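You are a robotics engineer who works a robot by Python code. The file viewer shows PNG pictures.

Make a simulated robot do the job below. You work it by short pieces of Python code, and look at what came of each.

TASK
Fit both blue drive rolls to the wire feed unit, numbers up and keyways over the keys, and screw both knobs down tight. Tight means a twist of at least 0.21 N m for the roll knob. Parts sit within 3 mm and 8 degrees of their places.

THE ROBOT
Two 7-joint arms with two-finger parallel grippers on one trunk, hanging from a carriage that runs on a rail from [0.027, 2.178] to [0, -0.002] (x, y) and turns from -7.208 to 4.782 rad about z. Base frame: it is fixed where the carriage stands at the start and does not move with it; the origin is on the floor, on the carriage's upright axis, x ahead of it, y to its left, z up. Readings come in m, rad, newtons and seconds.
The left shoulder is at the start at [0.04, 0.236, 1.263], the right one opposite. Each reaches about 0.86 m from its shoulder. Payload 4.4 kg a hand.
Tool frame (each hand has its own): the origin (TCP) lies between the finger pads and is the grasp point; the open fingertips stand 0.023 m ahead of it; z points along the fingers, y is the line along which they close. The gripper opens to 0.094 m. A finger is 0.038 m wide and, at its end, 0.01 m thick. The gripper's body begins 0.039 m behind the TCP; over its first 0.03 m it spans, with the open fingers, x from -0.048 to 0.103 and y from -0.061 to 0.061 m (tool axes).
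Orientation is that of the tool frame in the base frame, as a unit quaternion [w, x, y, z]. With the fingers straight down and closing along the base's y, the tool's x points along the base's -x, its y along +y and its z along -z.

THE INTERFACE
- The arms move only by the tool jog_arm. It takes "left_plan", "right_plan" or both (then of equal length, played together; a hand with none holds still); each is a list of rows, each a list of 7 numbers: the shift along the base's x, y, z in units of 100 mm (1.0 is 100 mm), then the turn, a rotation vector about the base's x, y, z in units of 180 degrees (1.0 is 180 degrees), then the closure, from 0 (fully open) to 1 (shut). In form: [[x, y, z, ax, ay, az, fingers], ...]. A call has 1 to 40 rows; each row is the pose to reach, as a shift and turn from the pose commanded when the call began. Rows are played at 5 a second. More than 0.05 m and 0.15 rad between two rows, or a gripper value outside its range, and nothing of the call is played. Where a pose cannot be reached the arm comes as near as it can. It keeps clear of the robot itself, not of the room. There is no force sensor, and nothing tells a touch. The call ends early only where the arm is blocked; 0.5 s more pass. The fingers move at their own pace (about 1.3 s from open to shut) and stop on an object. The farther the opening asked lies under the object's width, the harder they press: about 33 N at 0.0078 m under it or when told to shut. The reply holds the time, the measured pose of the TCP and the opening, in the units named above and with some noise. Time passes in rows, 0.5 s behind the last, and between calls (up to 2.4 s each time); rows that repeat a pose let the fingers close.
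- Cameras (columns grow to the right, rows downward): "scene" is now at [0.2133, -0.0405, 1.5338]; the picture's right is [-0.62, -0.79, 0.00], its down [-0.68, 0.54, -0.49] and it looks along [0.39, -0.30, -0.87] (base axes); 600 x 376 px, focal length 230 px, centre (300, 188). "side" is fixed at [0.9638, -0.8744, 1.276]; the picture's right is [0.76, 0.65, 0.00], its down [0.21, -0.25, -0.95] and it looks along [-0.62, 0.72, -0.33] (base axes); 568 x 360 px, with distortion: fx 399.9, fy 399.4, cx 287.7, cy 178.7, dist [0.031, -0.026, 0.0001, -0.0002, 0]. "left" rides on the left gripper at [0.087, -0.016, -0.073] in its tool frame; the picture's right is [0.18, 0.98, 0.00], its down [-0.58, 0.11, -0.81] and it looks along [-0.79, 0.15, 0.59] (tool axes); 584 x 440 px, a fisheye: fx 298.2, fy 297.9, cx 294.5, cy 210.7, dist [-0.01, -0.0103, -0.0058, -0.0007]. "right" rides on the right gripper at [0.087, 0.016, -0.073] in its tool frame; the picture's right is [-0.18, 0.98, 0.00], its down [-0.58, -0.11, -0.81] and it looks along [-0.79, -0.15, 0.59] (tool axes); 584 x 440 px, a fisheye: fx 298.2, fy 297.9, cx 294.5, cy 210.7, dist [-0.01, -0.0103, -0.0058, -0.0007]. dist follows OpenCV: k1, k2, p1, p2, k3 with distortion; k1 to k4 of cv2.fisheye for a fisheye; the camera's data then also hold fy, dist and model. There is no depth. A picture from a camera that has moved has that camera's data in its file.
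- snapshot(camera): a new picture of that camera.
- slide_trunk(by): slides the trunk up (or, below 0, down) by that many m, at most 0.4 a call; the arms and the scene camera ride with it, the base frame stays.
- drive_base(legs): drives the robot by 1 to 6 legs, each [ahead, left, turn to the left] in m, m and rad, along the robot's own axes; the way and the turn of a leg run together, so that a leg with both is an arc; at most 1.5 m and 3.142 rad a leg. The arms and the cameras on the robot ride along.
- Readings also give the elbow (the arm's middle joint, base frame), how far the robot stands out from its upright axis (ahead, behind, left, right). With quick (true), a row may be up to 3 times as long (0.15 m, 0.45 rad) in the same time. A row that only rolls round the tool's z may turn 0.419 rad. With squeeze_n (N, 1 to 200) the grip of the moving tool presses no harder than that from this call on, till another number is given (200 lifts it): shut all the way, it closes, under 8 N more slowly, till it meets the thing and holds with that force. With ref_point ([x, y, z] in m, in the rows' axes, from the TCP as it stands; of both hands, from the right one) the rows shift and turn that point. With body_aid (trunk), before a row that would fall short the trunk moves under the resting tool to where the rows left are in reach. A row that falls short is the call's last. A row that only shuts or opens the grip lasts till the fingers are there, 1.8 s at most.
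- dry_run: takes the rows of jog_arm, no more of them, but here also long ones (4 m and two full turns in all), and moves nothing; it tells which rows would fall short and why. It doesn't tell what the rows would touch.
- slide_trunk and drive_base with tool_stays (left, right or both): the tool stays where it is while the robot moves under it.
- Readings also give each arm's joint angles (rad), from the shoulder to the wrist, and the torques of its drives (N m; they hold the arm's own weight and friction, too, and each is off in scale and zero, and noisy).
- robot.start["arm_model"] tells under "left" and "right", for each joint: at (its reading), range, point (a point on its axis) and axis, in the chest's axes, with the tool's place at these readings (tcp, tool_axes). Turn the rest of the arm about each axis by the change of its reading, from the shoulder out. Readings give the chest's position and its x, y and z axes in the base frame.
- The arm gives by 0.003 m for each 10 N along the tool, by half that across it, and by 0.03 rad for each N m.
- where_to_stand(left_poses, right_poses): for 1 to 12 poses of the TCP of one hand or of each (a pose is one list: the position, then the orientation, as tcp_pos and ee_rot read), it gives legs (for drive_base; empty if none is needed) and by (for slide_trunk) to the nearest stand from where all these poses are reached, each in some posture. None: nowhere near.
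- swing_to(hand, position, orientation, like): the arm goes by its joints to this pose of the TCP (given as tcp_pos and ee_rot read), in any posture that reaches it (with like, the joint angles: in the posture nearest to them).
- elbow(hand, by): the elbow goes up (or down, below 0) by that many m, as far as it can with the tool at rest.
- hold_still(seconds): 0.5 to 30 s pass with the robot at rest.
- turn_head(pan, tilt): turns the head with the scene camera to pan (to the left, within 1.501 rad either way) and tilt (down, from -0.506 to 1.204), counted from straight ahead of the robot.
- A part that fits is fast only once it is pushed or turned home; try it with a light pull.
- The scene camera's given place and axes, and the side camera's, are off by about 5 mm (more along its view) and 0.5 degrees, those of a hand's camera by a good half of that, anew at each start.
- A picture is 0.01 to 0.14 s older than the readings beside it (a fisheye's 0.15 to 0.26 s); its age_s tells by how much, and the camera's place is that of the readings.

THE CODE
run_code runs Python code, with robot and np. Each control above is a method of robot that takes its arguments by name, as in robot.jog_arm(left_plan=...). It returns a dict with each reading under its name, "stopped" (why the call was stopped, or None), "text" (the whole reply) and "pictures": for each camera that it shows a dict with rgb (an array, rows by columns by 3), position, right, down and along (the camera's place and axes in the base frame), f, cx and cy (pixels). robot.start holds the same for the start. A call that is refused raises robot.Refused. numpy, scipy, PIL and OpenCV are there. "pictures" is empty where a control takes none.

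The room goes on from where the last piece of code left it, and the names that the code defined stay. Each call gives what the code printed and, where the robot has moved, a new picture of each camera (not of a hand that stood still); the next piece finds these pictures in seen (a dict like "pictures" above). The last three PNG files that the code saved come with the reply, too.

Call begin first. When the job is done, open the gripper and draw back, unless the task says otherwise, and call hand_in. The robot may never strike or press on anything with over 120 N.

Request:
begin()

```text
The code runs in /workdir/runs/start0.
clock: 0.0
left_tcp_pos: [0.4994, -0.0064, 1.2668]
left_ee_rot: [0.0, 0.0, 1.0, 0.001]
left_width: 0.0943
left_joint angles: [1.606, 0.187, -1.14, 1.55, 1.6, -2.009, 1.379]
left_joint torques: [21.72, -0.43, 6.94, 1.08, 0.34, -0.03, -0.04]
left_elbow: [0.4143, 0.2779, 1.2889]
right_tcp_pos: [0.298, -0.4258, 1.2528]
right_ee_rot: [-0.002, 0.0, 1.0, 0.0]
right_width: 0.094
right_joint angles: [0.37, 2.11, -0.19, 2.264, 2.098, -1.421, 0.499]
right_joint torques: [4.21, 13.44, 7.38, -3.95, -0.1, -0.12, -0.08]
right_elbow: [0.0045, -0.5579, 1.4495]
trunk travel left (down, up): [-0.4, 0.37]
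robot x, y, heading: [0.0042, 0.0014, 0.004]
stands out: [0.548, 0.094, 0.35, 0.642]
chest position: [0.0003, 0.0013, 1.2632]
chest axes: [[1.0, 0.0, 0.0], [0.0, 1.0, 0.0], [0.0, 0.0, 1.0]]
head pan, tilt: [-0.667, 1.058]
at 0 s; pictures: scene, right, left, side
```

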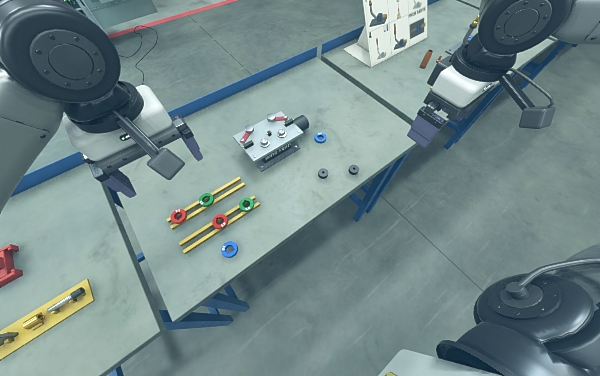

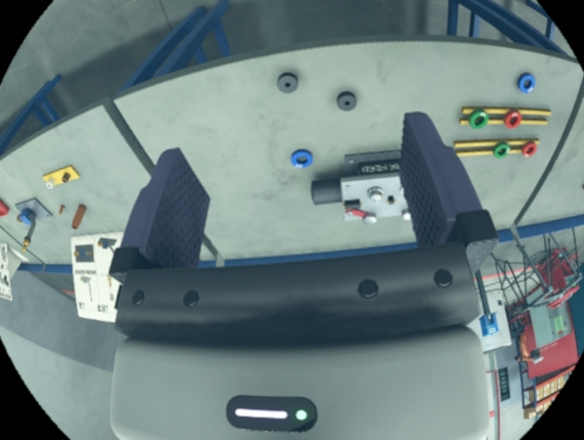

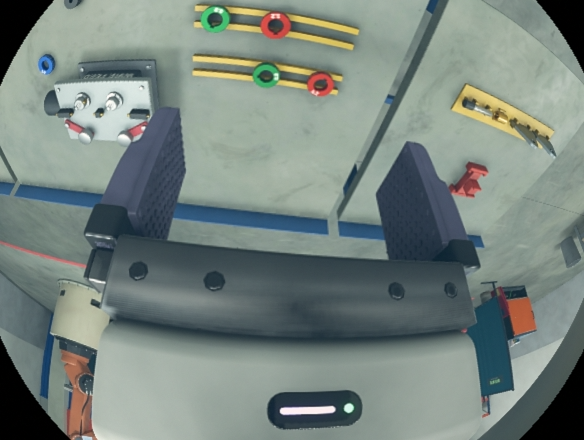

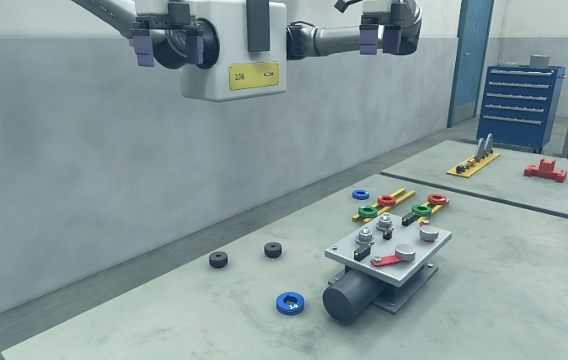

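```python
import json, cv2
from PIL import Image
s=robot.start
for k,v in s.items():
    if k=='pictures':
        for c,d in v.items():
            print(c,{kk:(vv if kk!='rgb' else vv.shape) for kk,vv in d.items()})
    else: print(k,v)
def save(img,name,scale=1,box=None):
    im=Image.fromarray(img)
    if box: im=im.crop(box)
    im=im.resize((int(im.width*scale),int(im.height*scale)),Image.BICUBIC)
    im.save(name)
P=s['pictures']
save(P['side']['rgb'],'a.png',4,(190,170,470,340))
save(P['scene']['rgb'],'b.png',5,(150,90,380,280))
save(P['right']['rgb'],'c.png',4,(260,60,560,240))
```

```text
stopped None
text clock: 0.0
left_tcp_pos: [0.4994, -0.0064, 1.2668]
left_ee_rot: [0.0, 0.0, 1.0, 0.001]
left_width: 0.0943
left_joint angles: [1.606, 0.187, -1.14, 1.55, 1.6, -2.009, 1.379]
left_joint torques: [21.72, -0.43, 6.94, 1.08, 0.34, -0.03, -0.04]
left_elbow: [0.4143, 0.2779, 1.2889]
right_tcp_pos: [0.298, -0.4258, 1.2528]
right_ee_rot: [-0.002, 0.0, 1.0, 0.0]
right_width: 0.094
right_joint angles: [0.37, 2.11, -0.19, 2.264, 2.098, -1.421, 0.499]
right_joint torques: [4.21, 13.44, 7.38, -3.95, -0.1, -0.12, -0.08]
right_elbow: [0.0045, -0.5579, 1.4495]
trunk travel left (down, up): [-0.4, 0.37]
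robot x, y, heading: [0.0042, 0.0014, 0.004]
stands out: [0.548, 0.094, 0.35, 0.642]
chest position: [0.0003, 0.0013, 1.2632]
chest axes: [[1.0, 0.0, 0.0], [0.0, 1.0, 0.0], [0.0, 0.0, 1.0]]
head pan, tilt: [-0.667, 1.058]
clock 0.0
left_tcp_pos [0.4994, -0.0064, 1.2668]
left_ee_rot [0.0, 0.0, 1.0, 0.001]
left_width 0.0943
left_joint angles [1.606, 0.187, -1.14, 1.55, 1.6, -2.009, 1.379]
left_joint torques [21.72, -0.43, 6.94, 1.08, 0.34, -0.03, -0.04]
left_elbow [0.4143, 0.2779, 1.2889]
right_tcp_pos [0.298, -0.4258, 1.2528]
right_ee_rot [-0.002, 0.0, 1.0, 0.0]
right_width 0.094
right_joint angles [0.37, 2.11, -0.19, 2.264, 2.098, -1.421, 0.499]
right_joint torques [4.21, 13.44, 7.38, -3.95, -0.1, -0.12, -0.08]
right_elbow [0.0045, -0.5579, 1.4495]
trunk travel left (down, up) [-0.4, 0.37]
robot x, y, heading [0.0042, 0.0014, 0.004]
stands out [0.548, 0.094, 0.35, 0.642]
chest position [0.0003, 0.0013, 1.2632]
chest axes [[1.0, 0.0, 0.0], [0.0, 1.0, 0.0], [0.0, 0.0, 1.0]]
head pan, tilt [-0.667, 1.058]
scene {'position': array([ 0.2133, -0.0405,  1.5338]), 'right': array([-0.6182, -0.7861,  0.    ]), 'down': array([-0.6848,  0.5385, -0.491 ]), 'along': array([ 0.3859, -0.3035, -0.8712]), 'f': 230.3, 'cx': 300.0, 'cy': 188.0, 'age_s': 0.046, 'rgb': (376, 600, 3)}
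right {'position': array([ 0.2116, -0.411 ,  1.3274]), 'right': array([1.833e-01, 9.831e-01, 5.000e-04]), 'down': array([ 0.5823, -0.1091,  0.8056]), 'along': array([ 0.7921, -0.1475, -0.5924]), 'f': 298.2, 'cx': 294.5, 'cy': 210.7, 'fy': 297.9, 'dist': array([-0.01  , -0.0103, -0.0058, -0.0007]), 'model': 'fisheye', 'age_s': 0.21, 'rgb': (440, 584, 3)}
left {'position': array([ 0.411 , -0.022 ,  1.3379]), 'right': array([-1.837e-01,  9.830e-01,  5.000e-04]), 'down': array([0.5804, 0.108 , 0.8071]), 'along': array([ 0.7933,  0.1487, -0.5904]), 'f': 298.2, 'cx': 294.5, 'cy': 210.7, 'fy': 297.9, 'dist': array([-0.01  , -0.0103, -0.0058, -0.0007]), 'model': 'fisheye', 'age_s': 0.223, 'rgb': (440, 584, 3)}
side {'position': array([ 0.9638, -0.8744,  1.276 ]), 'right': array([0.757 , 0.6534, 0.    ]), 'down': array([ 0.2125, -0.2462, -0.9456]), 'along': array([-0.6179,  0.7159, -0.3252]), 'f': 399.9, 'cx': 287.7, 'cy': 178.7, 'fy': 399.4, 'dist': array([ 0.031 , -0.026 ,  0.0001, -0.0002,  0.    ]), 'model': 'radial', 'age_s': 0.042, 'rgb': (360, 568, 3)}
arm_model {'left': {'at': [1.6064, 0.1864, -1.13918, 1.55038, 1.59994, -2.00957, 1.37811], 'range': [[-1.15192, 2.96706], [-0.40143, 2.56563], [-2.56563, 2.56563], [0.03491, 2.51327], [-2.86234, 2.86234], [-2.00713, 2.00713], [-3.00197, 3.00197]], 'point': [[0.04, 0.1614, 0.0], [0.04, 0.2344, 0.0], [0.1503, 0.2552, 0.004], [0.4126, 0.2759, 0.0264], [0.4612, 0.1897, 0.0715], [0.4996, -0.007, 0.1655], [0.4996, -0.007, 0.1105]], 'axis': [[0.0, -1.0, 0.0], [-0.0357, 0.0, 0.9994], [-0.982, -0.1854, -0.035], [0.1099, -0.4111, -0.9049], [-0.1734, 0.8886, -0.4247], [-0.9815, -0.1915, -0.0001], [0.0, 0.0, 1.0]], 'slides': [False, False, False, False, False, False, False], 'tcp': [0.4996, -0.007, 0.0035], 'tool_axes': [[-1.0, 0.0, 0.0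], [0.0, 1.0, 0.0], [0.0, 0.0, -1.0]]}, 'right': {'at': [0.36931, 2.10958, -0.19024, 2.26387, 2.09823, -1.42087, 0.50004], 'range': [[-1.15192, 2.96706], [-0.40143, 2.56563], [-2.56563, 2.56563], [0.03491, 2.51327], [-2.86234, 2.86234], [-2.00713, 2.00713], [-3.00197, 3.00197]], 'point': [[0.04, -0.1614, 0.0], [0.04, -0.2343, 0.0], [0.0192, -0.3308, 0.0538], [0.0011, -0.5588, 0.1855], [0.1065, -0.5321, 0.1856], [0.2986, -0.4272, 0.1525], [0.2986, -0.4272, 0.0975]], 'axis': [[0.0, -1.0, 0.0], [-0.9326, 0.0, -0.361], [-0.1852, -0.8584, 0.4784], [-0.128, 0.5038, 0.8543], [0.8679, 0.4738, -0.1494], [0.4792, -0.8777, 0.0002], [0.0, -0.0002, -1.0]], 'slides': [False, False, False, False, False, False, False], 'tcp': [0.2986, -0.4272, -0.0095], 'tool_axes': [[-1.0, 0.0003, 0.0], [0.0003, 1.0, -0.0002], [0.0, -0.0002, -1.0]]}}
at 0 s; pictures: a.png, b.png, c.png
```

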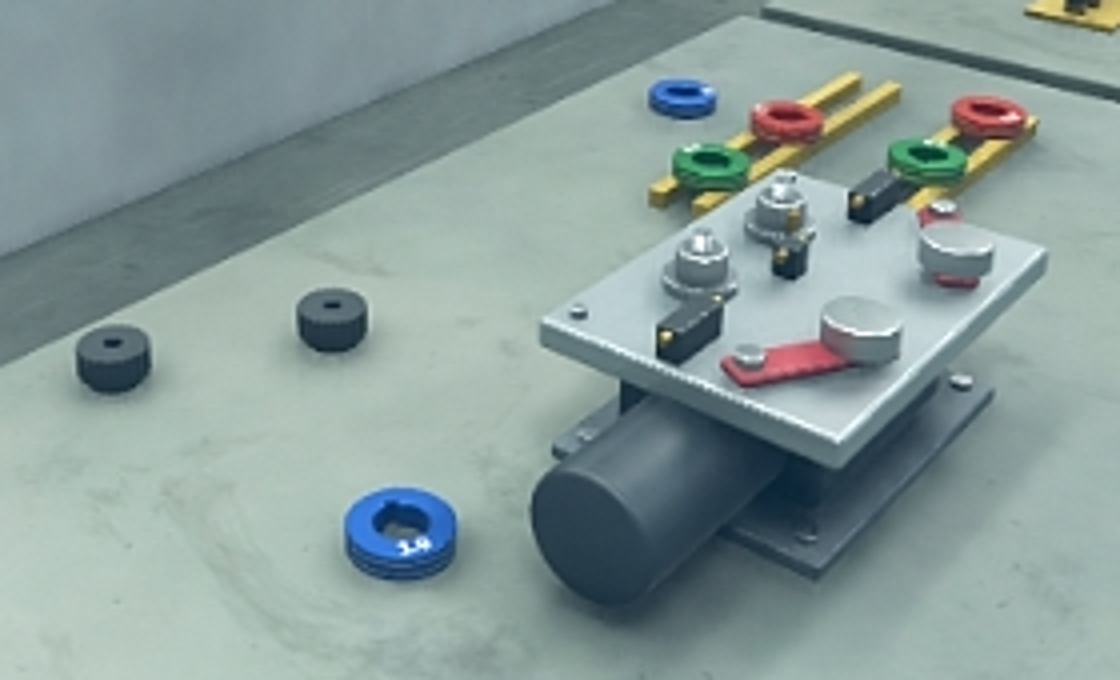

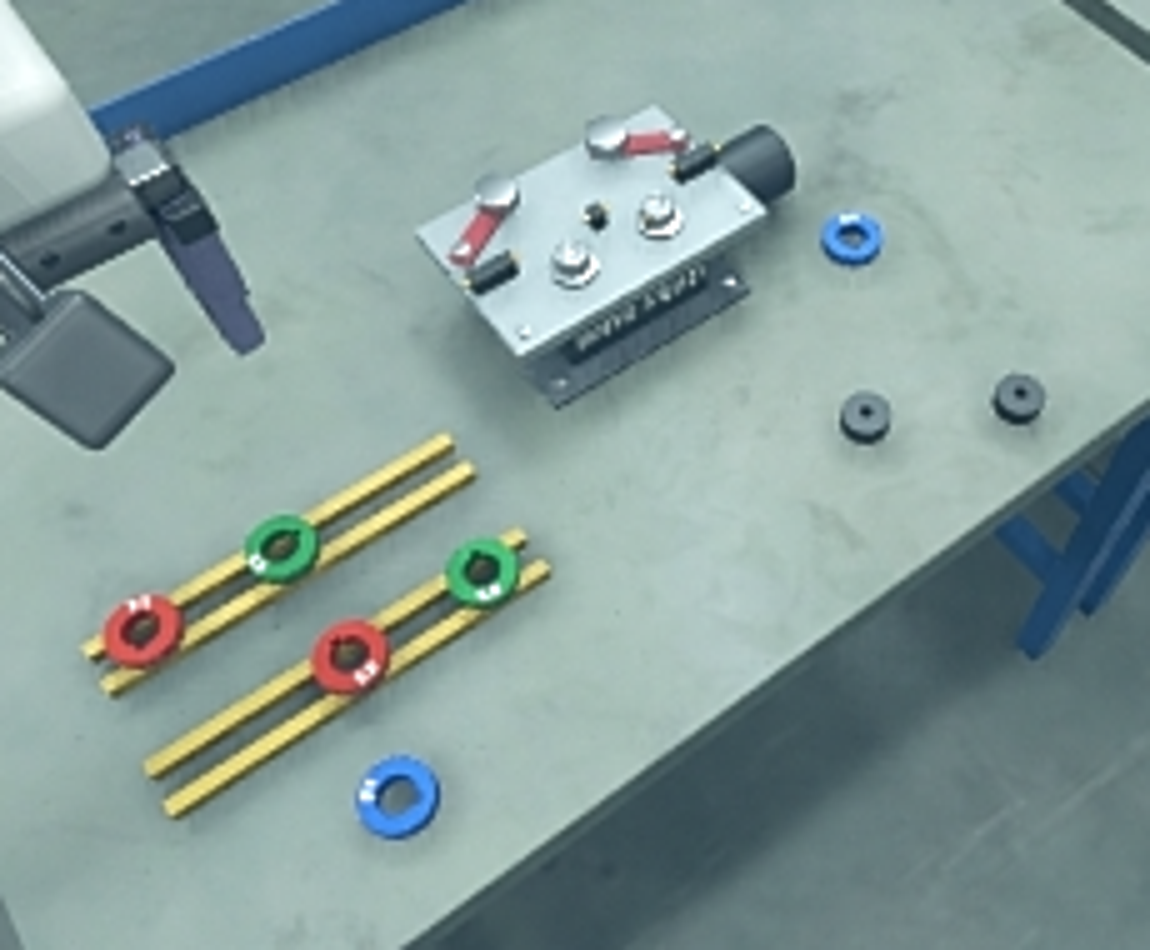

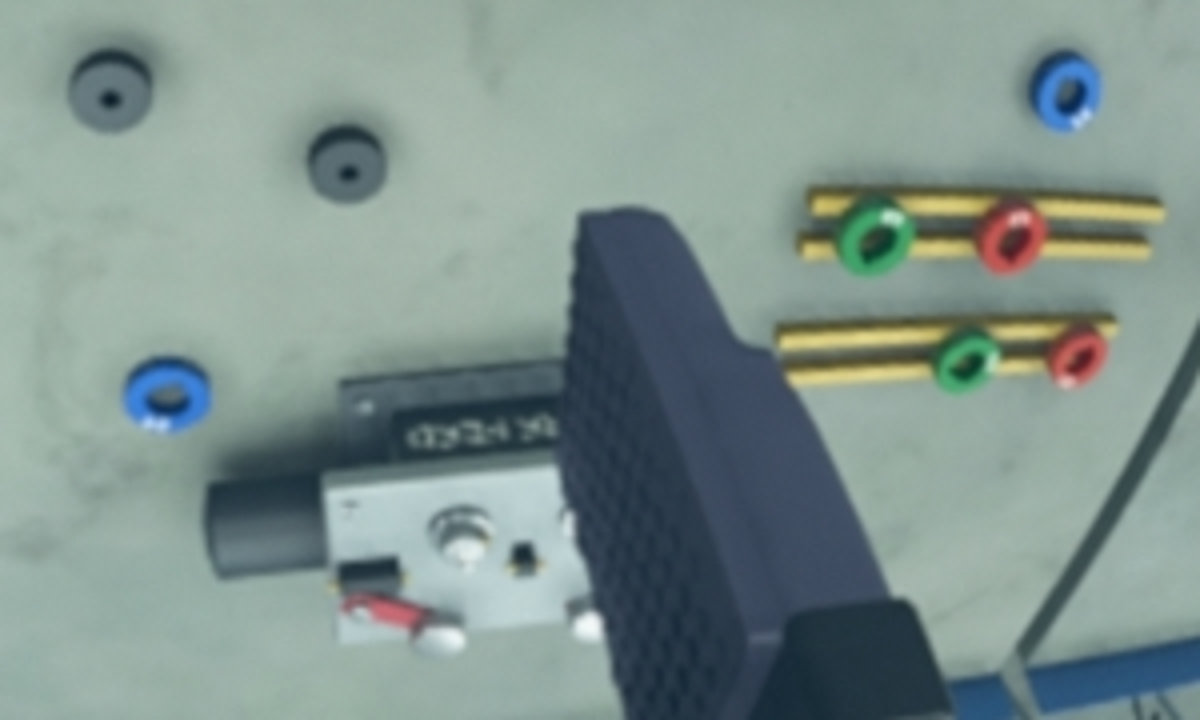

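```python
from scipy.spatial.transform import Rotation as Rot
from scipy.optimize import least_squares
def camR(c): return np.stack([c['right'],c['down'],c['along']],1)
def Kof(c): return np.array([[c['f'],0,c['cx']],[0,c.get('fy',c['f']),c['cy']],[0,0,1.]])
def raycam(c,uv):
    uv=np.asarray(uv,float).reshape(-1,2)
    m=c.get('model')
    K=Kof(c)
    if m=='fisheye':
        x=(uv[:,0]-K[0,2])/K[0,0]; y=(uv[:,1]-K[1,2])/K[1,1]
        td=np.hypot(x,y); th=td.copy(); k=c['dist']
        for _ in range(20):
            f=th*(1+k[0]*th**2+k[1]*th**4+k[2]*th**6+k[3]*th**8)-td
            df=1+3*k[0]*th**2+5*k[1]*th**4+7*k[2]*th**6+9*k[3]*th**8
            th-=f/df
        s=np.sin(th)/np.maximum(td,1e-9)
        return np.stack([x*s,y*s,np.cos(th)],1)
    if m=='radial':
        p=cv2.undistortPoints(uv.reshape(-1,1,2),K,np.array(c['dist'])).reshape(-1,2)
    else:
        p=np.stack([(uv[:,0]-K[0,2])/K[0,0],(uv[:,1]-K[1,2])/K[1,1]],1)
    d=np.c_[p,np.ones(len(p))]
    return d/np.linalg.norm(d,axis=1,keepdims=True)
def ray(c,uv):
    d=raycam(c,uv)@camR(c).T
    return d/np.linalg.norm(d,axis=1,keepdims=True)
def projcam(c,q):
    m=c.get('model'); K=Kof(c)
    if m=='fisheye':
        r=np.hypot(q[:,0],q[:,1]); th=np.arctan2(r,q[:,2]); k=c['dist']
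        td=th*(1+k[0]*th**2+k[1]*th**4+k[2]*th**6+k[3]*th**8)
        s=td/np.maximum(r,1e-12)
        return np.stack([K[0,0]*q[:,0]*s+K[0,2],K[1,1]*q[:,1]*s+K[1,2]],1)
    x=q[:,0]/q[:,2]; y=q[:,1]/q[:,2]
    if m=='radial':
        k1,k2,p1,p2,k3=c['dist']; r2=x*x+y*y; f=1+k1*r2+k2*r2**2+k3*r2**3
        x,y=x*f+2*p1*x*y+p2*(r2+2*x*x), y*f+p1*(r2+2*y*y)+2*p2*x*y
    return np.stack([K[0,0]*x+K[0,2],K[1,1]*y+K[1,2]],1)
def proj(c,p):
    p=np.asarray(p,float).reshape(-1,3)
    return projcam(c,(p-c['position'])@camR(c))
def tri(obs):
    A=np.zeros((3,3));b=np.zeros(3)
    for c,uv in obs:
        d=ray(c,uv)[0];M=np.eye(3)-np.outer(d,d);A+=M;b+=M@c['position']
    p=np.linalg.solve(A,b)
    return p,[np.round(proj(c,p)[0]-uv,1) for c,uv in obs]
def onz(c,uv,z):
    d=ray(c,uv); t=(z-c['position'][2])/d[:,2]
    return c['position']+d*t[:,None]
np.set_printoptions(precision=4,suppress=True,linewidth=150)
S,C,R_,L_=P['side'],P['scene'],P['right'],P['left']
sd=lambda x,y:(190+x/4-.4,170+y/4-.4); sc=lambda x,y:(150+x/5-.4,90+y/5-.4); rr=lambda x,y:(260+x/4-.4,60+y/4-.4)
pts={'rollA':[(S,sd(401,520)),(C,sc(852,236)),(R_,rr(167,398))],
'rollB':[(S,sd(683,92)),(C,sc(398,794)),(R_,rr(1068,94))],
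'knob1':[(S,sd(113,343)),(C,sc(1019,391)),(R_,rr(111,98))],
'knob2':[(S,sd(332,305)),(C,sc(866,411)),(R_,rr(348,173))],
'stud1':[(S,sd(703,234)),(C,sc(659,204)),(R_,rr(466,552))],
'stud2':[(S,sd(785,176)),(C,sc(572,252))],
'plate c':[(S,sd(541,320)),(C,sc(768,207)),(R_,rr(324,475))],
}
for k,v in pts.items(): print(k,*tri(v))
```

```text
rollA [ 0.6221 -0.4668  0.8903] [array([2.8, 1.3]), array([ 2.4, -1.4]), array([ 3.2, -1.6])]
rollB [0.4657 0.0035 0.8935] [array([1.5, 1. ]), array([ 2.4, -1.1]), array([ 3.1, -0.1])]
knob1 [ 0.4437 -0.4607  0.8985] [array([3.1, 1.5]), array([ 2.8, -1.4]), array([ 3.1, -1.6])]
knob2 [ 0.4953 -0.3687  0.8989] [array([2.6, 1.3]), array([ 2.5, -1.4]), array([ 3.3, -1.7])]
stud1 [ 0.667  -0.3286  0.976 ] [array([1. , 1.9]), array([ 2. , -1.5]), array([ 3.8, -0.8])]
stud2 [ 0.6631 -0.2519  0.9796] [array([ 0.4, -0.2]), array([0.2, 0.1])]
plate c [ 0.6335 -0.3949  0.9514] [array([1.7, 1.8]), array([ 2.4, -0.1]), array([3.2, 1.1])]
at 0 s; pictures: none, as the robot has not moved
```

```python
def q2R(q): return Rot.from_quat([q[1],q[2],q[3],q[0]])
def R2q(R):
    x,y,z,w=R.as_quat(); return [w,x,y,z]
rs=[robot.hold_still(seconds=0.5) for _ in range(6)]
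for r in rs: print(r['clock'],r['right_tcp_pos'],r['right_ee_rot'],r['right_width'],r['right_joint angles'],r['right_joint torques'],r['chest position'])
r=robot.snapshot(camera='right'); print(r.keys(), r['text']); print({k:v for k,v in r['pictures']['right'].items() if k!='rgb'})
import os; print(os.listdir('.'))
```

```text
0.5 [0.298, -0.4258, 1.2529] [-0.002, 0.0, 1.0, 0.0] 0.094 [0.37, 2.11, -0.19, 2.264, 2.098, -1.421, 0.499] [4.34, 13.51, 7.37, -3.9, -0.09, -0.1, -0.08] [0.0003, 0.0013, 1.2632]
1.0 [0.298, -0.4258, 1.2528] [-0.002, 0.0, 1.0, 0.0] 0.094 [0.37, 2.11, -0.19, 2.264, 2.098, -1.421, 0.499] [4.37, 13.43, 7.39, -3.95, -0.08, -0.12, -0.08] [0.0003, 0.0013, 1.2632]
1.5 [0.298, -0.4258, 1.2529] [-0.002, 0.0, 1.0, 0.0] 0.094 [0.37, 2.11, -0.19, 2.264, 2.098, -1.421, 0.499] [4.23, 13.39, 7.37, -3.97, -0.08, -0.11, -0.08] [0.0003, 0.0013, 1.2632]
2.0 [0.298, -0.4258, 1.2528] [-0.002, 0.0, 1.0, 0.0] 0.094 [0.37, 2.11, -0.19, 2.264, 2.098, -1.421, 0.499] [4.24, 13.55, 7.36, -3.97, -0.08, -0.11, -0.08] [0.0003, 0.0013, 1.2632]
2.5 [0.298, -0.4258, 1.2528] [-0.002, 0.0, 1.0, 0.0] 0.094 [0.37, 2.11, -0.19, 2.264, 2.098, -1.421, 0.499] [4.19, 13.49, 7.34, -3.98, -0.09, -0.12, -0.07] [0.0003, 0.0013, 1.2632]
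3.1 [0.298, -0.4258, 1.2528] [-0.002, 0.0, 1.0, 0.0] 0.094 [0.37, 2.11, -0.19, 2.264, 2.098, -1.421, 0.499] [4.27, 13.47, 7.39, -4.06, -0.08, -0.11, -0.08] [0.0003, 0.0013, 1.2632]
dict_keys(['stopped', 'text', 'taken', 'pictures']) taken
{'position': array([ 0.2116, -0.411 ,  1.3274]), 'right': array([0.1834, 0.9831, 0.0005]), 'down': array([ 0.5823, -0.109 ,  0.8056]), 'along': array([ 0.7921, -0.1475, -0.5924]), 'f': 298.2, 'cx': 294.5, 'cy': 210.7, 'fy': 297.9, 'dist': array([-0.01  , -0.0103, -0.0058, -0.0007]), 'model': 'fisheye', 'age_s': 0.202}
['now.json', '.link', '.new', 'a.png', '.mark', 'c.png', '.shown', 'printed.txt', 'pics', 'b.png']
at 3 s; pictures: scene, side
```

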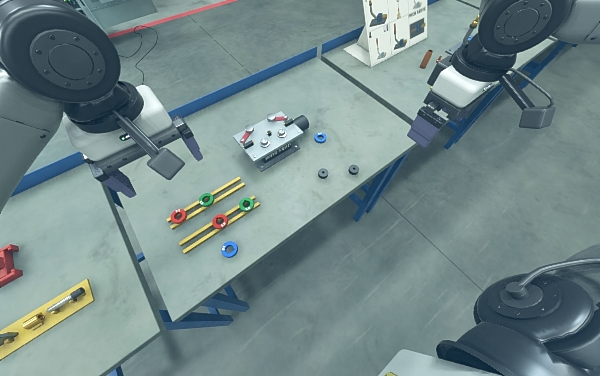

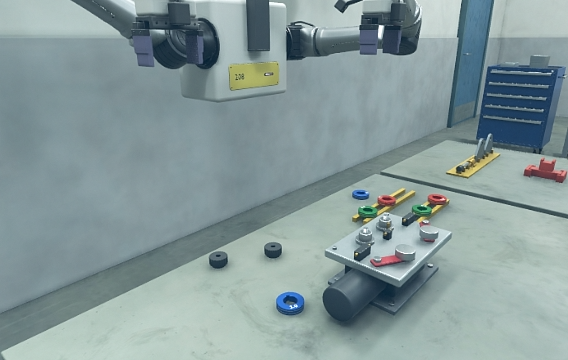

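```python
R0=Rot.from_quat([0,1,0,0])  # fingers down, closing along y
def Rz(d): return Rot.from_euler('z',d,degrees=True)
def Ry(d): return Rot.from_euler('y',d,degrees=True)
def Rx(d): return Rot.from_euler('x',d,degrees=True)
last=rs[-1]
cmd={h:[np.array(last[h+'_tcp_pos']),q2R(last[h+'_ee_rot']),0.0] for h in('left','right')}
def meas(h,r=None):
    r=r or last
    return np.array(r[h+'_tcp_pos']),q2R(r[h+'_ee_rot'])
def mkrow(h,p,R,g):
    return [*((np.asarray(p)-cmd[h][0])*10),*((R*cmd[h][1].inv()).as_rotvec()/np.pi),float(g)]
def stat(h):
    p,R=meas(h)
    print(h,'t',last['clock'],'p',p,'err mm',np.round((p-cmd[h][0])*1e3,2),'rot err deg',np.round(np.degrees((R*cmd[h][1].inv()).as_rotvec()),2),'w',last[h+'_width'],'q',last[h+'_joint angles'],'tq',last[h+'_joint torques'],'stop',last['stopped'])
def play(h,poses,**kw):
    global last
    rows=[mkrow(h,*x) for x in poses]
    last=robot.jog_arm(**{h+'_plan':rows},**kw)
    cmd[h]=[np.array(poses[-1][0],float),poses[-1][1],poses[-1][2]]
    if last['stopped']:
        print('STOPPED',last['stopped']); print(last['text'])
    return last
def path(h,p=None,R=None,g=None,step=0.03,astep=0.12,hold=0,start=None):
    p0,Ra,g0=start or cmd[h]
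    p=p0 if p is None else np.array(p,float); R=Ra if R is None else R; g=g0 if g is None else g
    rv=(R*Ra.inv()).as_rotvec()
    n=int(max(1,np.ceil(np.linalg.norm(p-p0)/step),np.ceil(np.linalg.norm(rv)/astep)))
    out=[(p0+(p-p0)*i/n,Rot.from_rotvec(rv*i/n)*Ra,g) for i in range(1,n+1)]
    return out+[out[-1]]*hold
def move(h,p=None,R=None,g=None,step=0.03,astep=0.12,hold=1,quiet=False,**kw):
    ps=path(h,p,R,g,step,astep,hold)
    while ps:
        play(h,ps[:40],**kw); ps=ps[40:]
        if last['stopped']: break
    if not quiet: stat(h)
    return last
def dry(h,poses):
    r=robot.dry_run(**{h+'_plan':[mkrow(h,*x) for x in poses]}); print(r['text']); return r
views=[]
def snap(h,tag=None,n=1):
    cs=[robot.snapshot(camera=h)['pictures'][h] for _ in range(n)]
    c=dict(cs[-1]); c['img']=np.mean([x['rgb'].astype(float) for x in cs],0); c['rgb']=np.clip(c['img']+.5,0,255).astype(np.uint8)
    if h in cmd: c['tp'],c['tR']=meas(h); c['w']=last[h+'_width']
    c['h']=h; c['tag']=tag; c['id']=len(views); views.append(c); return c
dry('right',path('right',[0.64,-0.30,1.05],R0))
move('right',[0.55,-0.32,1.15],R0)
move('right',[0.65,-0.30,1.04],R0,step=0.02)
v=snap('right',n=3); save(v['rgb'],'a.png',2)
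print(last['chest position'])
```

```text
every row is in reach
right t 5.6 p [ 0.5503 -0.3205  1.1523] err mm [ 0.3 -0.5  2.3] rot err deg [0.   0.23 0.  ] w 0.094 q [-0.846, 2.454, 0.585, 1.655, 2.129, -1.122, 0.56] tq [19.66, 5.58, 7.39, -3.85, -0.18, -0.01, -0.04] stop None
right t 7.2 p [ 0.6234 -0.3068  1.074 ] err mm [-26.6  -6.8  34. ] rot err deg [0.   0.23 0.  ] w 0.094 q [-1.162, 2.566, 0.714, 1.34, 2.103, -1.093, 0.482] tq [22.92, 2.94, 7.03, -3.83, -0.12, -0.02, -0.03] stop None
[0.0008, 0.0021, 1.2648]
at 7 s; pictures: scene, right, side, a.png
```

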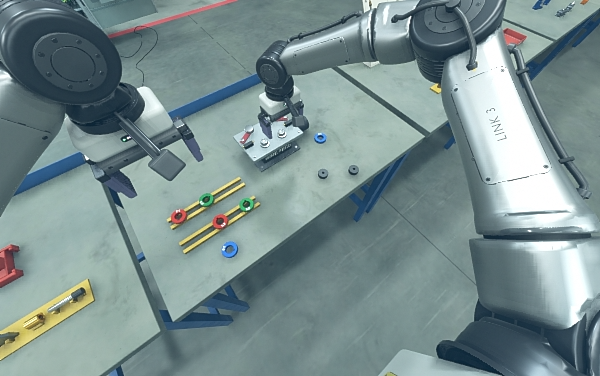

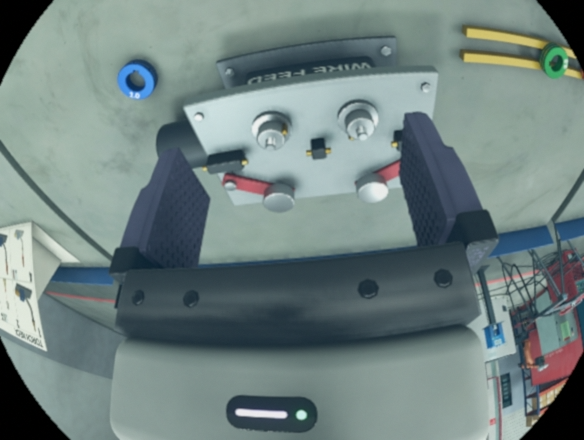

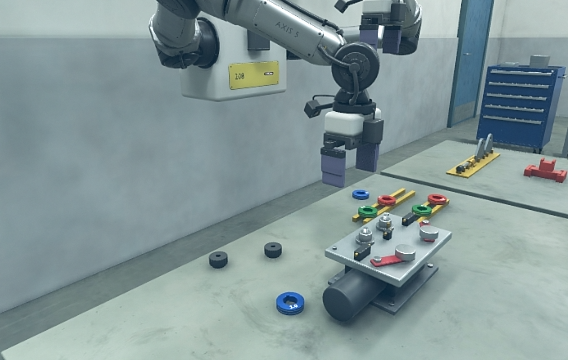

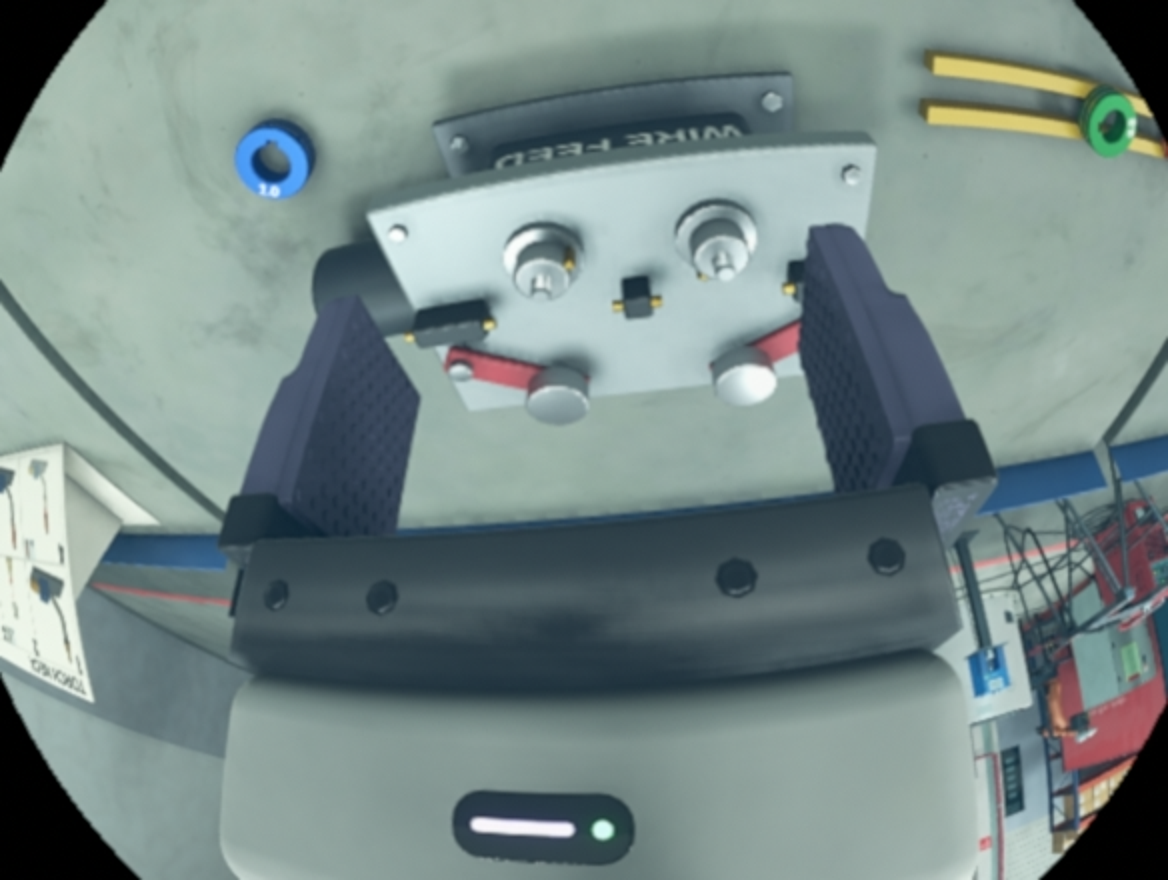

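```python
print(last['text'])
AM=robot.start['arm_model']
def fk(h,q,full=False):
    m=AM[h]; R=np.eye(3); t=np.zeros(3); pts=[];axs=[]
    for i in range(7):
        a=np.array(m['axis'][i]); a=a/np.linalg.norm(a); p=np.array(m['point'][i])
        pts.append(R@p+t); axs.append(R@a)
        Ri=Rot.from_rotvec(a*(q[i]-m['at'][i])).as_matrix()
        t=t+R@(p-Ri@p); R=R@Ri
    tp=R@np.array(m['tcp'])+t; tR=R@np.array(m['tool_axes']).T
    return (tp,tR,np.array(pts),np.array(axs)) if full else (tp,tR)
print(fk('right',last['right_joint angles'])[0]+last['chest position'])
def ik(h,p,R,q0,chest,w=0.002):
    rg=np.array(AM[h]['range'])
    def f(q):
        tp,tR=fk(h,q)
        return np.r_[(tp+chest-p)*10,(Rot.from_matrix(tR)*R.inv()).as_rotvec(),w*(q-q0)]
    s=least_squares(f,np.clip(q0,rg[:,0]+1e-3,rg[:,1]-1e-3),bounds=(rg[:,0],rg[:,1]))
    return s.x,np.linalg.norm(s.fun[:6])
rg=np.array(AM['right']['range']); rng=np.random.default_rng(0)
for cz in (1.2648,1.4,1.5):
    print(cz); sol=[]
    for i in range(25):
        q,e=ik('right',np.array([0.665,-0.29,0.98]),R0,rng.uniform(rg[:,0],rg[:,1]),np.array([0,0.002,cz]))
        if e<1e-3: sol.append((min(np.min((q-rg[:,0])[:6]),np.min((rg[:,1]-q)[:6])),q,fk('right',q,True)[2][3]+[0,0,cz]))
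    for m_,q,e in sorted(sol,key=lambda x:-x[0])[:6]: print(round(m_,2),q.round(2),e.round(2))
```

```text
clock: 7.2
left_tcp_pos: [0.4994, -0.0065, 1.2666]
left_ee_rot: [0.0, 0.0, 1.0, 0.001]
left_width: 0.0943
left_joint angles: [1.604, 0.187, -1.141, 1.553, 1.597, -2.007, 1.379]
left_joint torques: [21.82, -0.57, 6.75, 1.07, 0.35, -0.06, 0.04]
left_elbow: [0.4137, 0.2792, 1.2923]
right_tcp_pos: [0.6234, -0.3068, 1.074]
right_ee_rot: [-0.002, 0.0, 1.0, 0.0]
right_width: 0.094
right_joint angles: [-1.162, 2.566, 0.714, 1.34, 2.103, -1.093, 0.482]
right_joint torques: [22.92, 2.94, 7.03, -3.83, -0.12, -0.02, -0.03]
right_elbow: [0.3472, -0.4198, 1.3683]
right hand out of reach, approached as far as the arm can: row 6 (row 6: joint 1, 2 at its end (1 is at the shoulder); short by 0.007 m and 0.0 rad)
right joints allow a turn about the tool's z of: [2.443, -3.491]
trunk travel left (down, up): [-0.4, 0.37]
robot x, y, heading: [0.0042, 0.0014, 0.004]
stands out: [0.677, 0.094, 0.35, 0.504]
chest position: [0.0008, 0.0021, 1.2648]
chest axes: [[1.0, 0.0, 0.0], [0.0, 1.0, -0.0001], [0.0, 0.0001, 1.0]]
head pan, tilt: [-0.667, 1.058]
[ 0.6237 -0.3061  1.0746]
1.2648
0.69 [ 1.46  0.56 -1.76  1.04 -1.53  1.31 -2.67] [ 0.37 -0.41  1.22]
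0.48 [ 1.24  0.55 -1.28  1.04 -1.87  1.53 -2.69] [ 0.36 -0.41  1.17]
0.37 [ 1.65  0.49 -2.19  1.04 -1.18  1.12 -2.71] [ 0.38 -0.39  1.27]
0.3 [ 1.07  0.47 -0.86  1.04  0.95 -1.7   0.36] [ 0.35 -0.38  1.12]
0.25 [ 1.02  0.43 -0.73  1.04  0.84 -1.76  0.32] [ 0.35 -0.37  1.1 ]
0.22 [ 1.    0.4  -0.65  1.04 -2.38  1.78 -2.85] [ 0.35 -0.36  1.1 ]
1.4
0.67 [ 1.22  0.41 -1.71  0.71 -1.57  1.15 -2.82] [ 0.37 -0.36  1.27]
0.67 [ 1.25  0.41 -1.79  0.71 -1.5   1.12 -2.82] [ 0.38 -0.35  1.28]
0.67 [ 1.2   0.41 -1.65  0.71  1.52 -1.17  0.32] [ 0.37 -0.36  1.27]
0.67 [ 1.26  0.4  -1.84  0.71  1.68 -1.11  0.32] [ 0.38 -0.35  1.28]
0.67 [ 1.25  0.41 -1.78  0.71  1.63 -1.13  0.32] [ 0.38 -0.35  1.28]
0.67 [ 1.17  0.41 -1.56  0.71  1.44 -1.2   0.32] [ 0.37 -0.36  1.26]
1.5
at 7 s; pictures: none, as the robot has not moved
```

```python
def sync(h):
    p,R=meas(h); cmd[h][0]=p; cmd[h][1]=R
sync('right')
move('right',[0.52,-0.38,1.22],R0)
dry('left',path('left',[0.48,0.2,1.25],R0))
move('left',[0.48,0.2,1.25],R0)
ch=np.array(last['chest position'])
q,e=ik('right',np.array([0.55,-0.36,1.2]),R0,np.array([1.6,0.56,-1.76,1.2,1.61,-1.31,0.47]),ch); print(q,e,fk('right',q,True)[2][3]+ch)
def swing(h,p,R,like=None):
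    global last
    kw={} if like is None else {'like':[float(x) for x in like]}
    last=robot.swing_to(hand=h,position=[float(x) for x in p],orientation=[float(x) for x in R2q(R)],**kw)
    cmd[h][0]=np.array(p,float); cmd[h][1]=R; stat(h)
try: swing('right',[0.55,-0.36,1.2],R0,q)
except robot.Refused as ex: print('refused',ex)
print(last['text'])
```

```text
right t 9.2 p [ 0.5195 -0.3793  1.2176] err mm [-0.5  0.7 -2.4] rot err deg [ 0.   -0.46  0.  ] w 0.094 q [-0.7, 2.269, 0.625, 1.688, 2.068, -1.326, 0.496] tq [16.07, 9.43, 8.66, -4.07, -0.01, -0.18, -0.08] stop None
every row is in reach
left t 11.1 p [0.4788 0.2012 1.2502] err mm [-1.2  1.2  0.2] rot err deg [0. 0. 0.] w 0.0943 q [1.826, 0.78, -1.473, 1.881, 1.833, -1.773, 1.136] tq [18.18, -2.7, 6.8, -0.76, 0.33, -0.13, 0.02] stop None
[ 1.8637  0.9675 -1.7205  1.5915  1.7379 -1.6598  0.6191] 1.5674446978285137e-06 [ 0.2684 -0.5227  1.3278]
right t 17.0 p [ 0.5504 -0.3601  1.2   ] err mm [ 0.4 -0.1  0. ] rot err deg [0.   0.   0.11] w 0.094 q [1.801, 0.972, -1.628, 1.595, 1.705, -1.7, 0.628] tq [18.38, -2.59, 10.07, -0.77, -0.12, -0.05, -0.11] stop None
clock: 17.0
left_tcp_pos: [0.4788, 0.2013, 1.2502]
left_ee_rot: [0.0, 0.0, 1.0, 0.001]
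left_width: 0.0943
left_joint angles: [1.827, 0.778, -1.478, 1.881, 1.833, -1.772, 1.136]
left_joint torques: [18.16, -1.98, 6.82, -0.68, 0.33, -0.07, -0.01]
left_elbow: [0.3143, 0.4776, 1.3388]
right_tcp_pos: [0.5504, -0.3601, 1.2]
right_ee_rot: [0.0, -0.001, 1.0, 0.0]
right_width: 0.094
right_joint angles: [1.801, 0.972, -1.628, 1.595, 1.705, -1.7, 0.628]
right_joint torques: [18.38, -2.59, 10.07, -0.77, -0.12, -0.05, -0.11]
right_elbow: [0.2716, -0.5262, 1.3144]
trunk travel left (down, up): [-0.4, 0.37]
robot x, y, heading: [0.0042, 0.0014, 0.004]
stands out: [0.604, 0.094, 0.546, 0.597]
chest position: [-0.0008, 0.0027, 1.2641]
chest axes: [[1.0, 0.0, 0.0], [0.0, 1.0, 0.0], [0.0, 0.0, 1.0]]
head pan, tilt: [-0.667, 1.058]
at 17 s; pictures: scene, right, left, side
```

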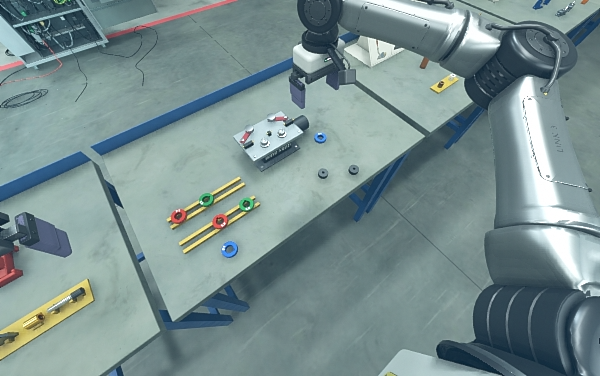

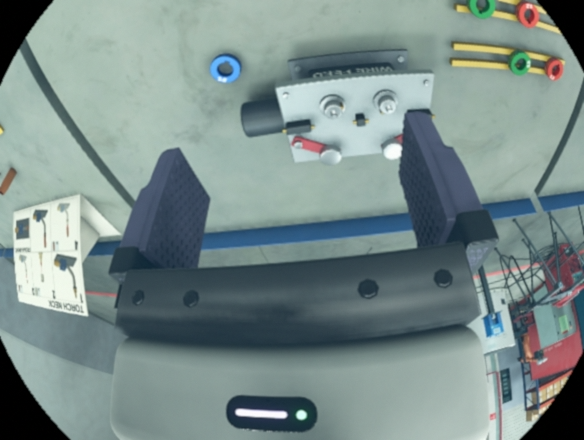

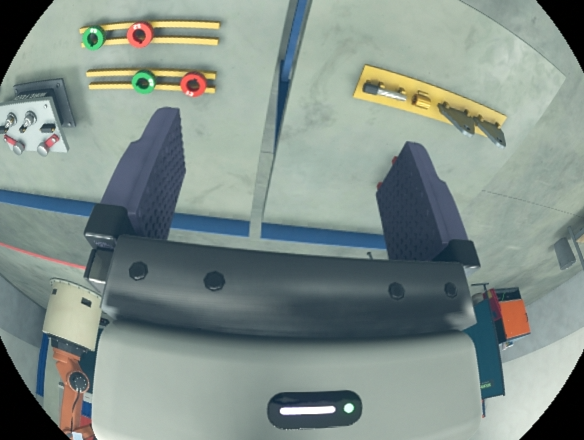

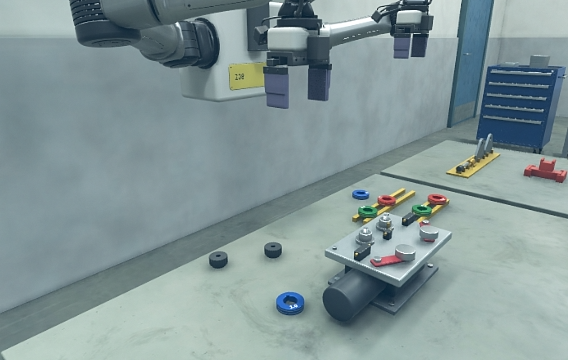

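```python
def RY(d): return Rz(d)*R0
ctr=np.array([0.665,-0.29,1.028])
dry('right',path('right',ctr,R0))
move('right',[0.655,-0.30,1.08],R0)
move('right',ctr,R0,step=0.015,hold=2)
vs=[snap('right','unit',3)]
for yaw in (45,90,135,180):
    move('right',ctr,RY(yaw),astep=0.2,hold=3)
    vs.append(snap('right','unit',3))
save(vs[0]['rgb'],'a.png',3,(100,20,500,260));save(vs[2]['rgb'],'b.png',3,(100,20,500,260));save(vs[4]['rgb'],'c.png',3,(100,20,500,260))
```

```text
every row is in reach
right t 18.7 p [ 0.656  -0.3018  1.0806] err mm [ 1.  -1.8  0.6] rot err deg [0.11 0.   0.  ] w 0.094 q [1.585, 0.648, -1.669, 1.164, 1.618, -1.494, 0.513] tq [24.66, 0.05, 8.85, -0.3, -0.15, -0.02, -0.02] stop None
right t 20.1 p [ 0.6655 -0.2916  1.028 ] err mm [ 0.5 -1.6  0. ] rot err deg [0.11 0.   0.  ] w 0.094 q [1.51, 0.592, -1.698, 1.087, 1.602, -1.403, 0.494] tq [24.72, -0.13, 8.59, -0.69, -0.06, -0.18, -0.09] stop None
right t 21.6 p [ 0.665  -0.2893  1.0287] err mm [0.  0.7 0.7] rot err deg [0.12 0.3  0.18] w 0.094 q [1.52, 0.588, -1.703, 1.08, 1.613, -1.41, -0.295] tq [24.53, 0.25, 8.29, -0.5, -0.11, -0.09, -0.04] stop None
right t 23.1 p [ 0.6661 -0.2897  1.0269] err mm [ 1.1  0.3 -1.1] rot err deg [ 0.08  0.24 -0.  ] w 0.094 q [1.499, 0.586, -1.674, 1.075, 1.588, -1.421, -1.082] tq [24.58, -0.17, 8.52, -0.54, -0.09, -0.11, -0.02] stop None
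right t 24.6 p [ 0.6659 -0.2898  1.0264] err mm [ 0.9  0.2 -1.6] rot err deg [0.04 0.11 0.08] w 0.094 q [1.525, 0.592, -1.696, 1.087, 1.611, -1.419, -1.864] tq [24.92, 0.35, 8.4, -0.43, -0.11, -0.08, -0.03] stop None
right t 26.1 p [ 0.6643 -0.2896  1.0287] err mm [-0.7  0.4  0.7] rot err deg [ 0.11 -0.   -0.  ] w 0.094 q [1.504, 0.593, -1.667, 1.091, 1.585, -1.429, -2.644] tq [25.13, 0.5, 8.49, -0.37, -0.09, -0.07, -0.04] stop None
at 26 s; pictures: scene, right, side, a.png, b.png, c.png
```

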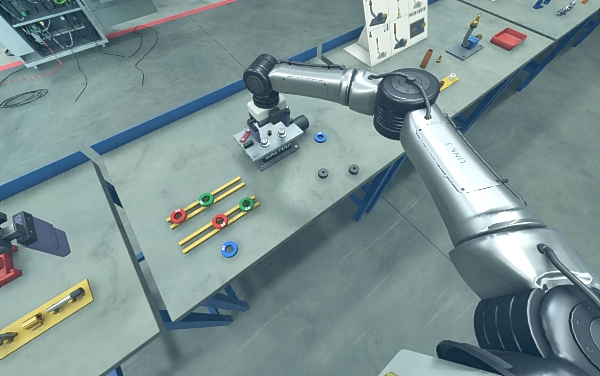

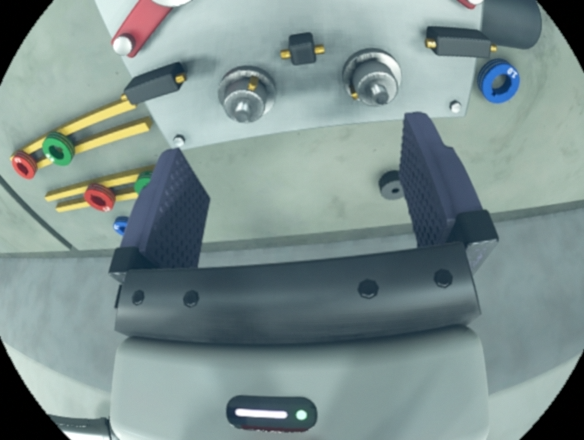

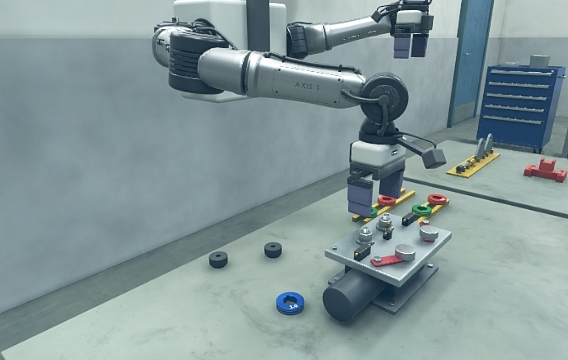

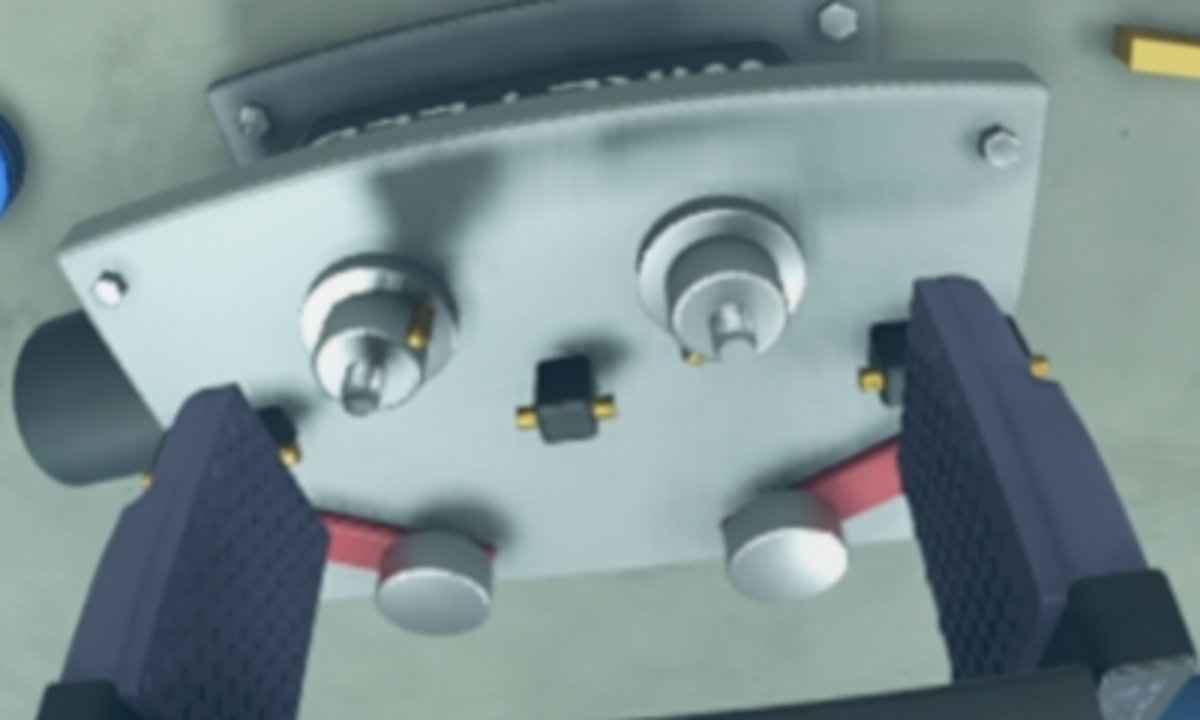

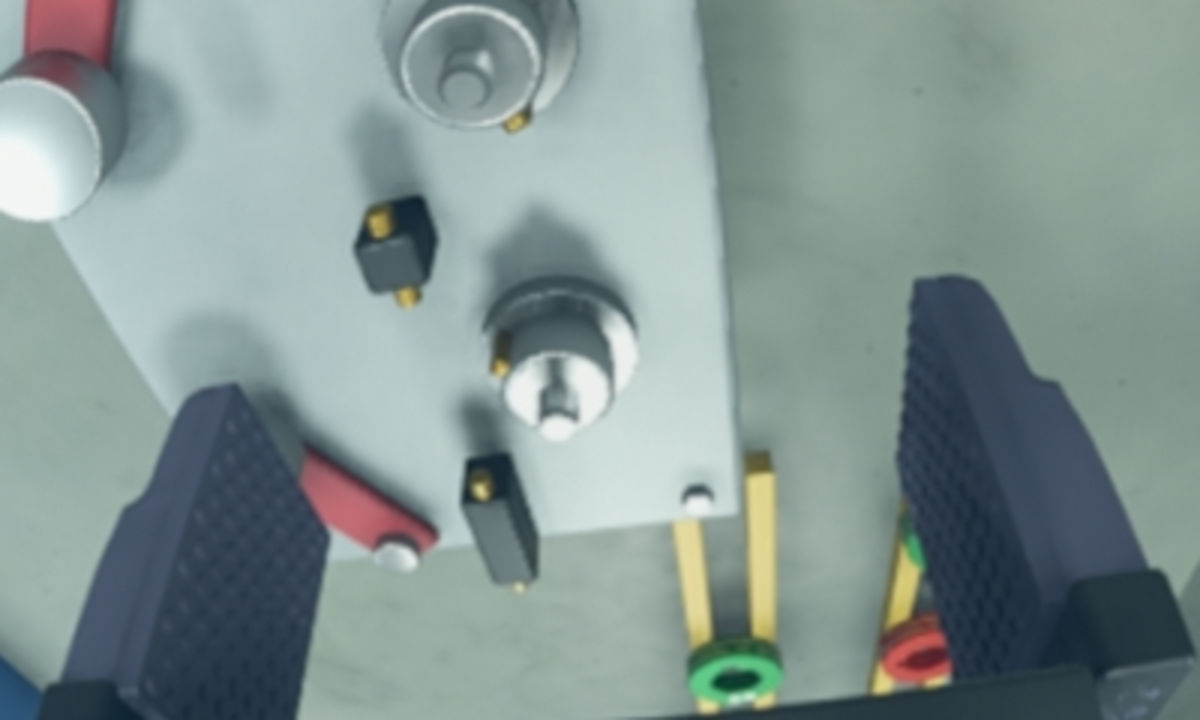

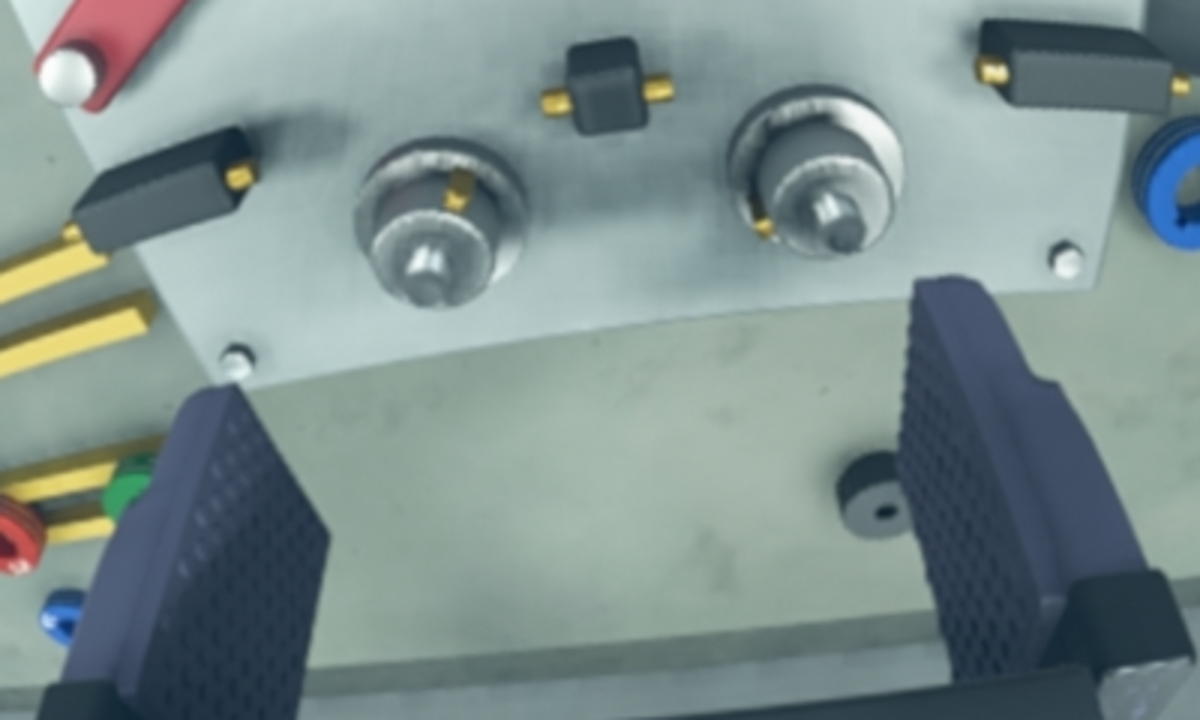

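```python
H=[np.array([0.665,-0.327]),np.array([0.663,-0.255])]
for yaw,k in ((180,1),(135,1),(90,0),(45,1),(0,1),(-45,1),(-90,1),(-130,1),(-130,0),(-90,0),(-45,0),(0,0)):
    R=RY(yaw); p=np.r_[H[k],1.018]-R.apply([0.012,0,0])
    move('right',p,R,astep=0.14,step=0.02,hold=3,quiet=True)
    vs.append(snap('right','unit',3))
stat('right')
def sheet(ims,name,cols=3):
    h,w=ims[0].shape[:2]; rows=(len(ims)+cols-1)//cols
    o=np.zeros((h*rows,w*cols,3),np.uint8)
    for i,m in enumerate(ims): o[i//cols*h:(i//cols+1)*h,i%cols*w:(i%cols+1)*w]=m
    Image.fromarray(o).save(name)
sheet([v['rgb'][:270,80:520] for v in vs[5:]],'a.png')
import pickle
pickle.dump(views,open('views.pkl','wb'))
```

```text
right t 47.7 p [ 0.678  -0.3271  1.0179] err mm [ 1.  -0.1 -0.1] rot err deg [-0.    0.11 -0.  ] w 0.094 q [1.492, 0.593, -1.656, 0.969, 1.592, -1.429, 0.375] tq [25.13, 0.87, 7.93, -0.09, -0.09, -0.12, -0.04] stop None
at 48 s; pictures: scene, right, side, a.png
```

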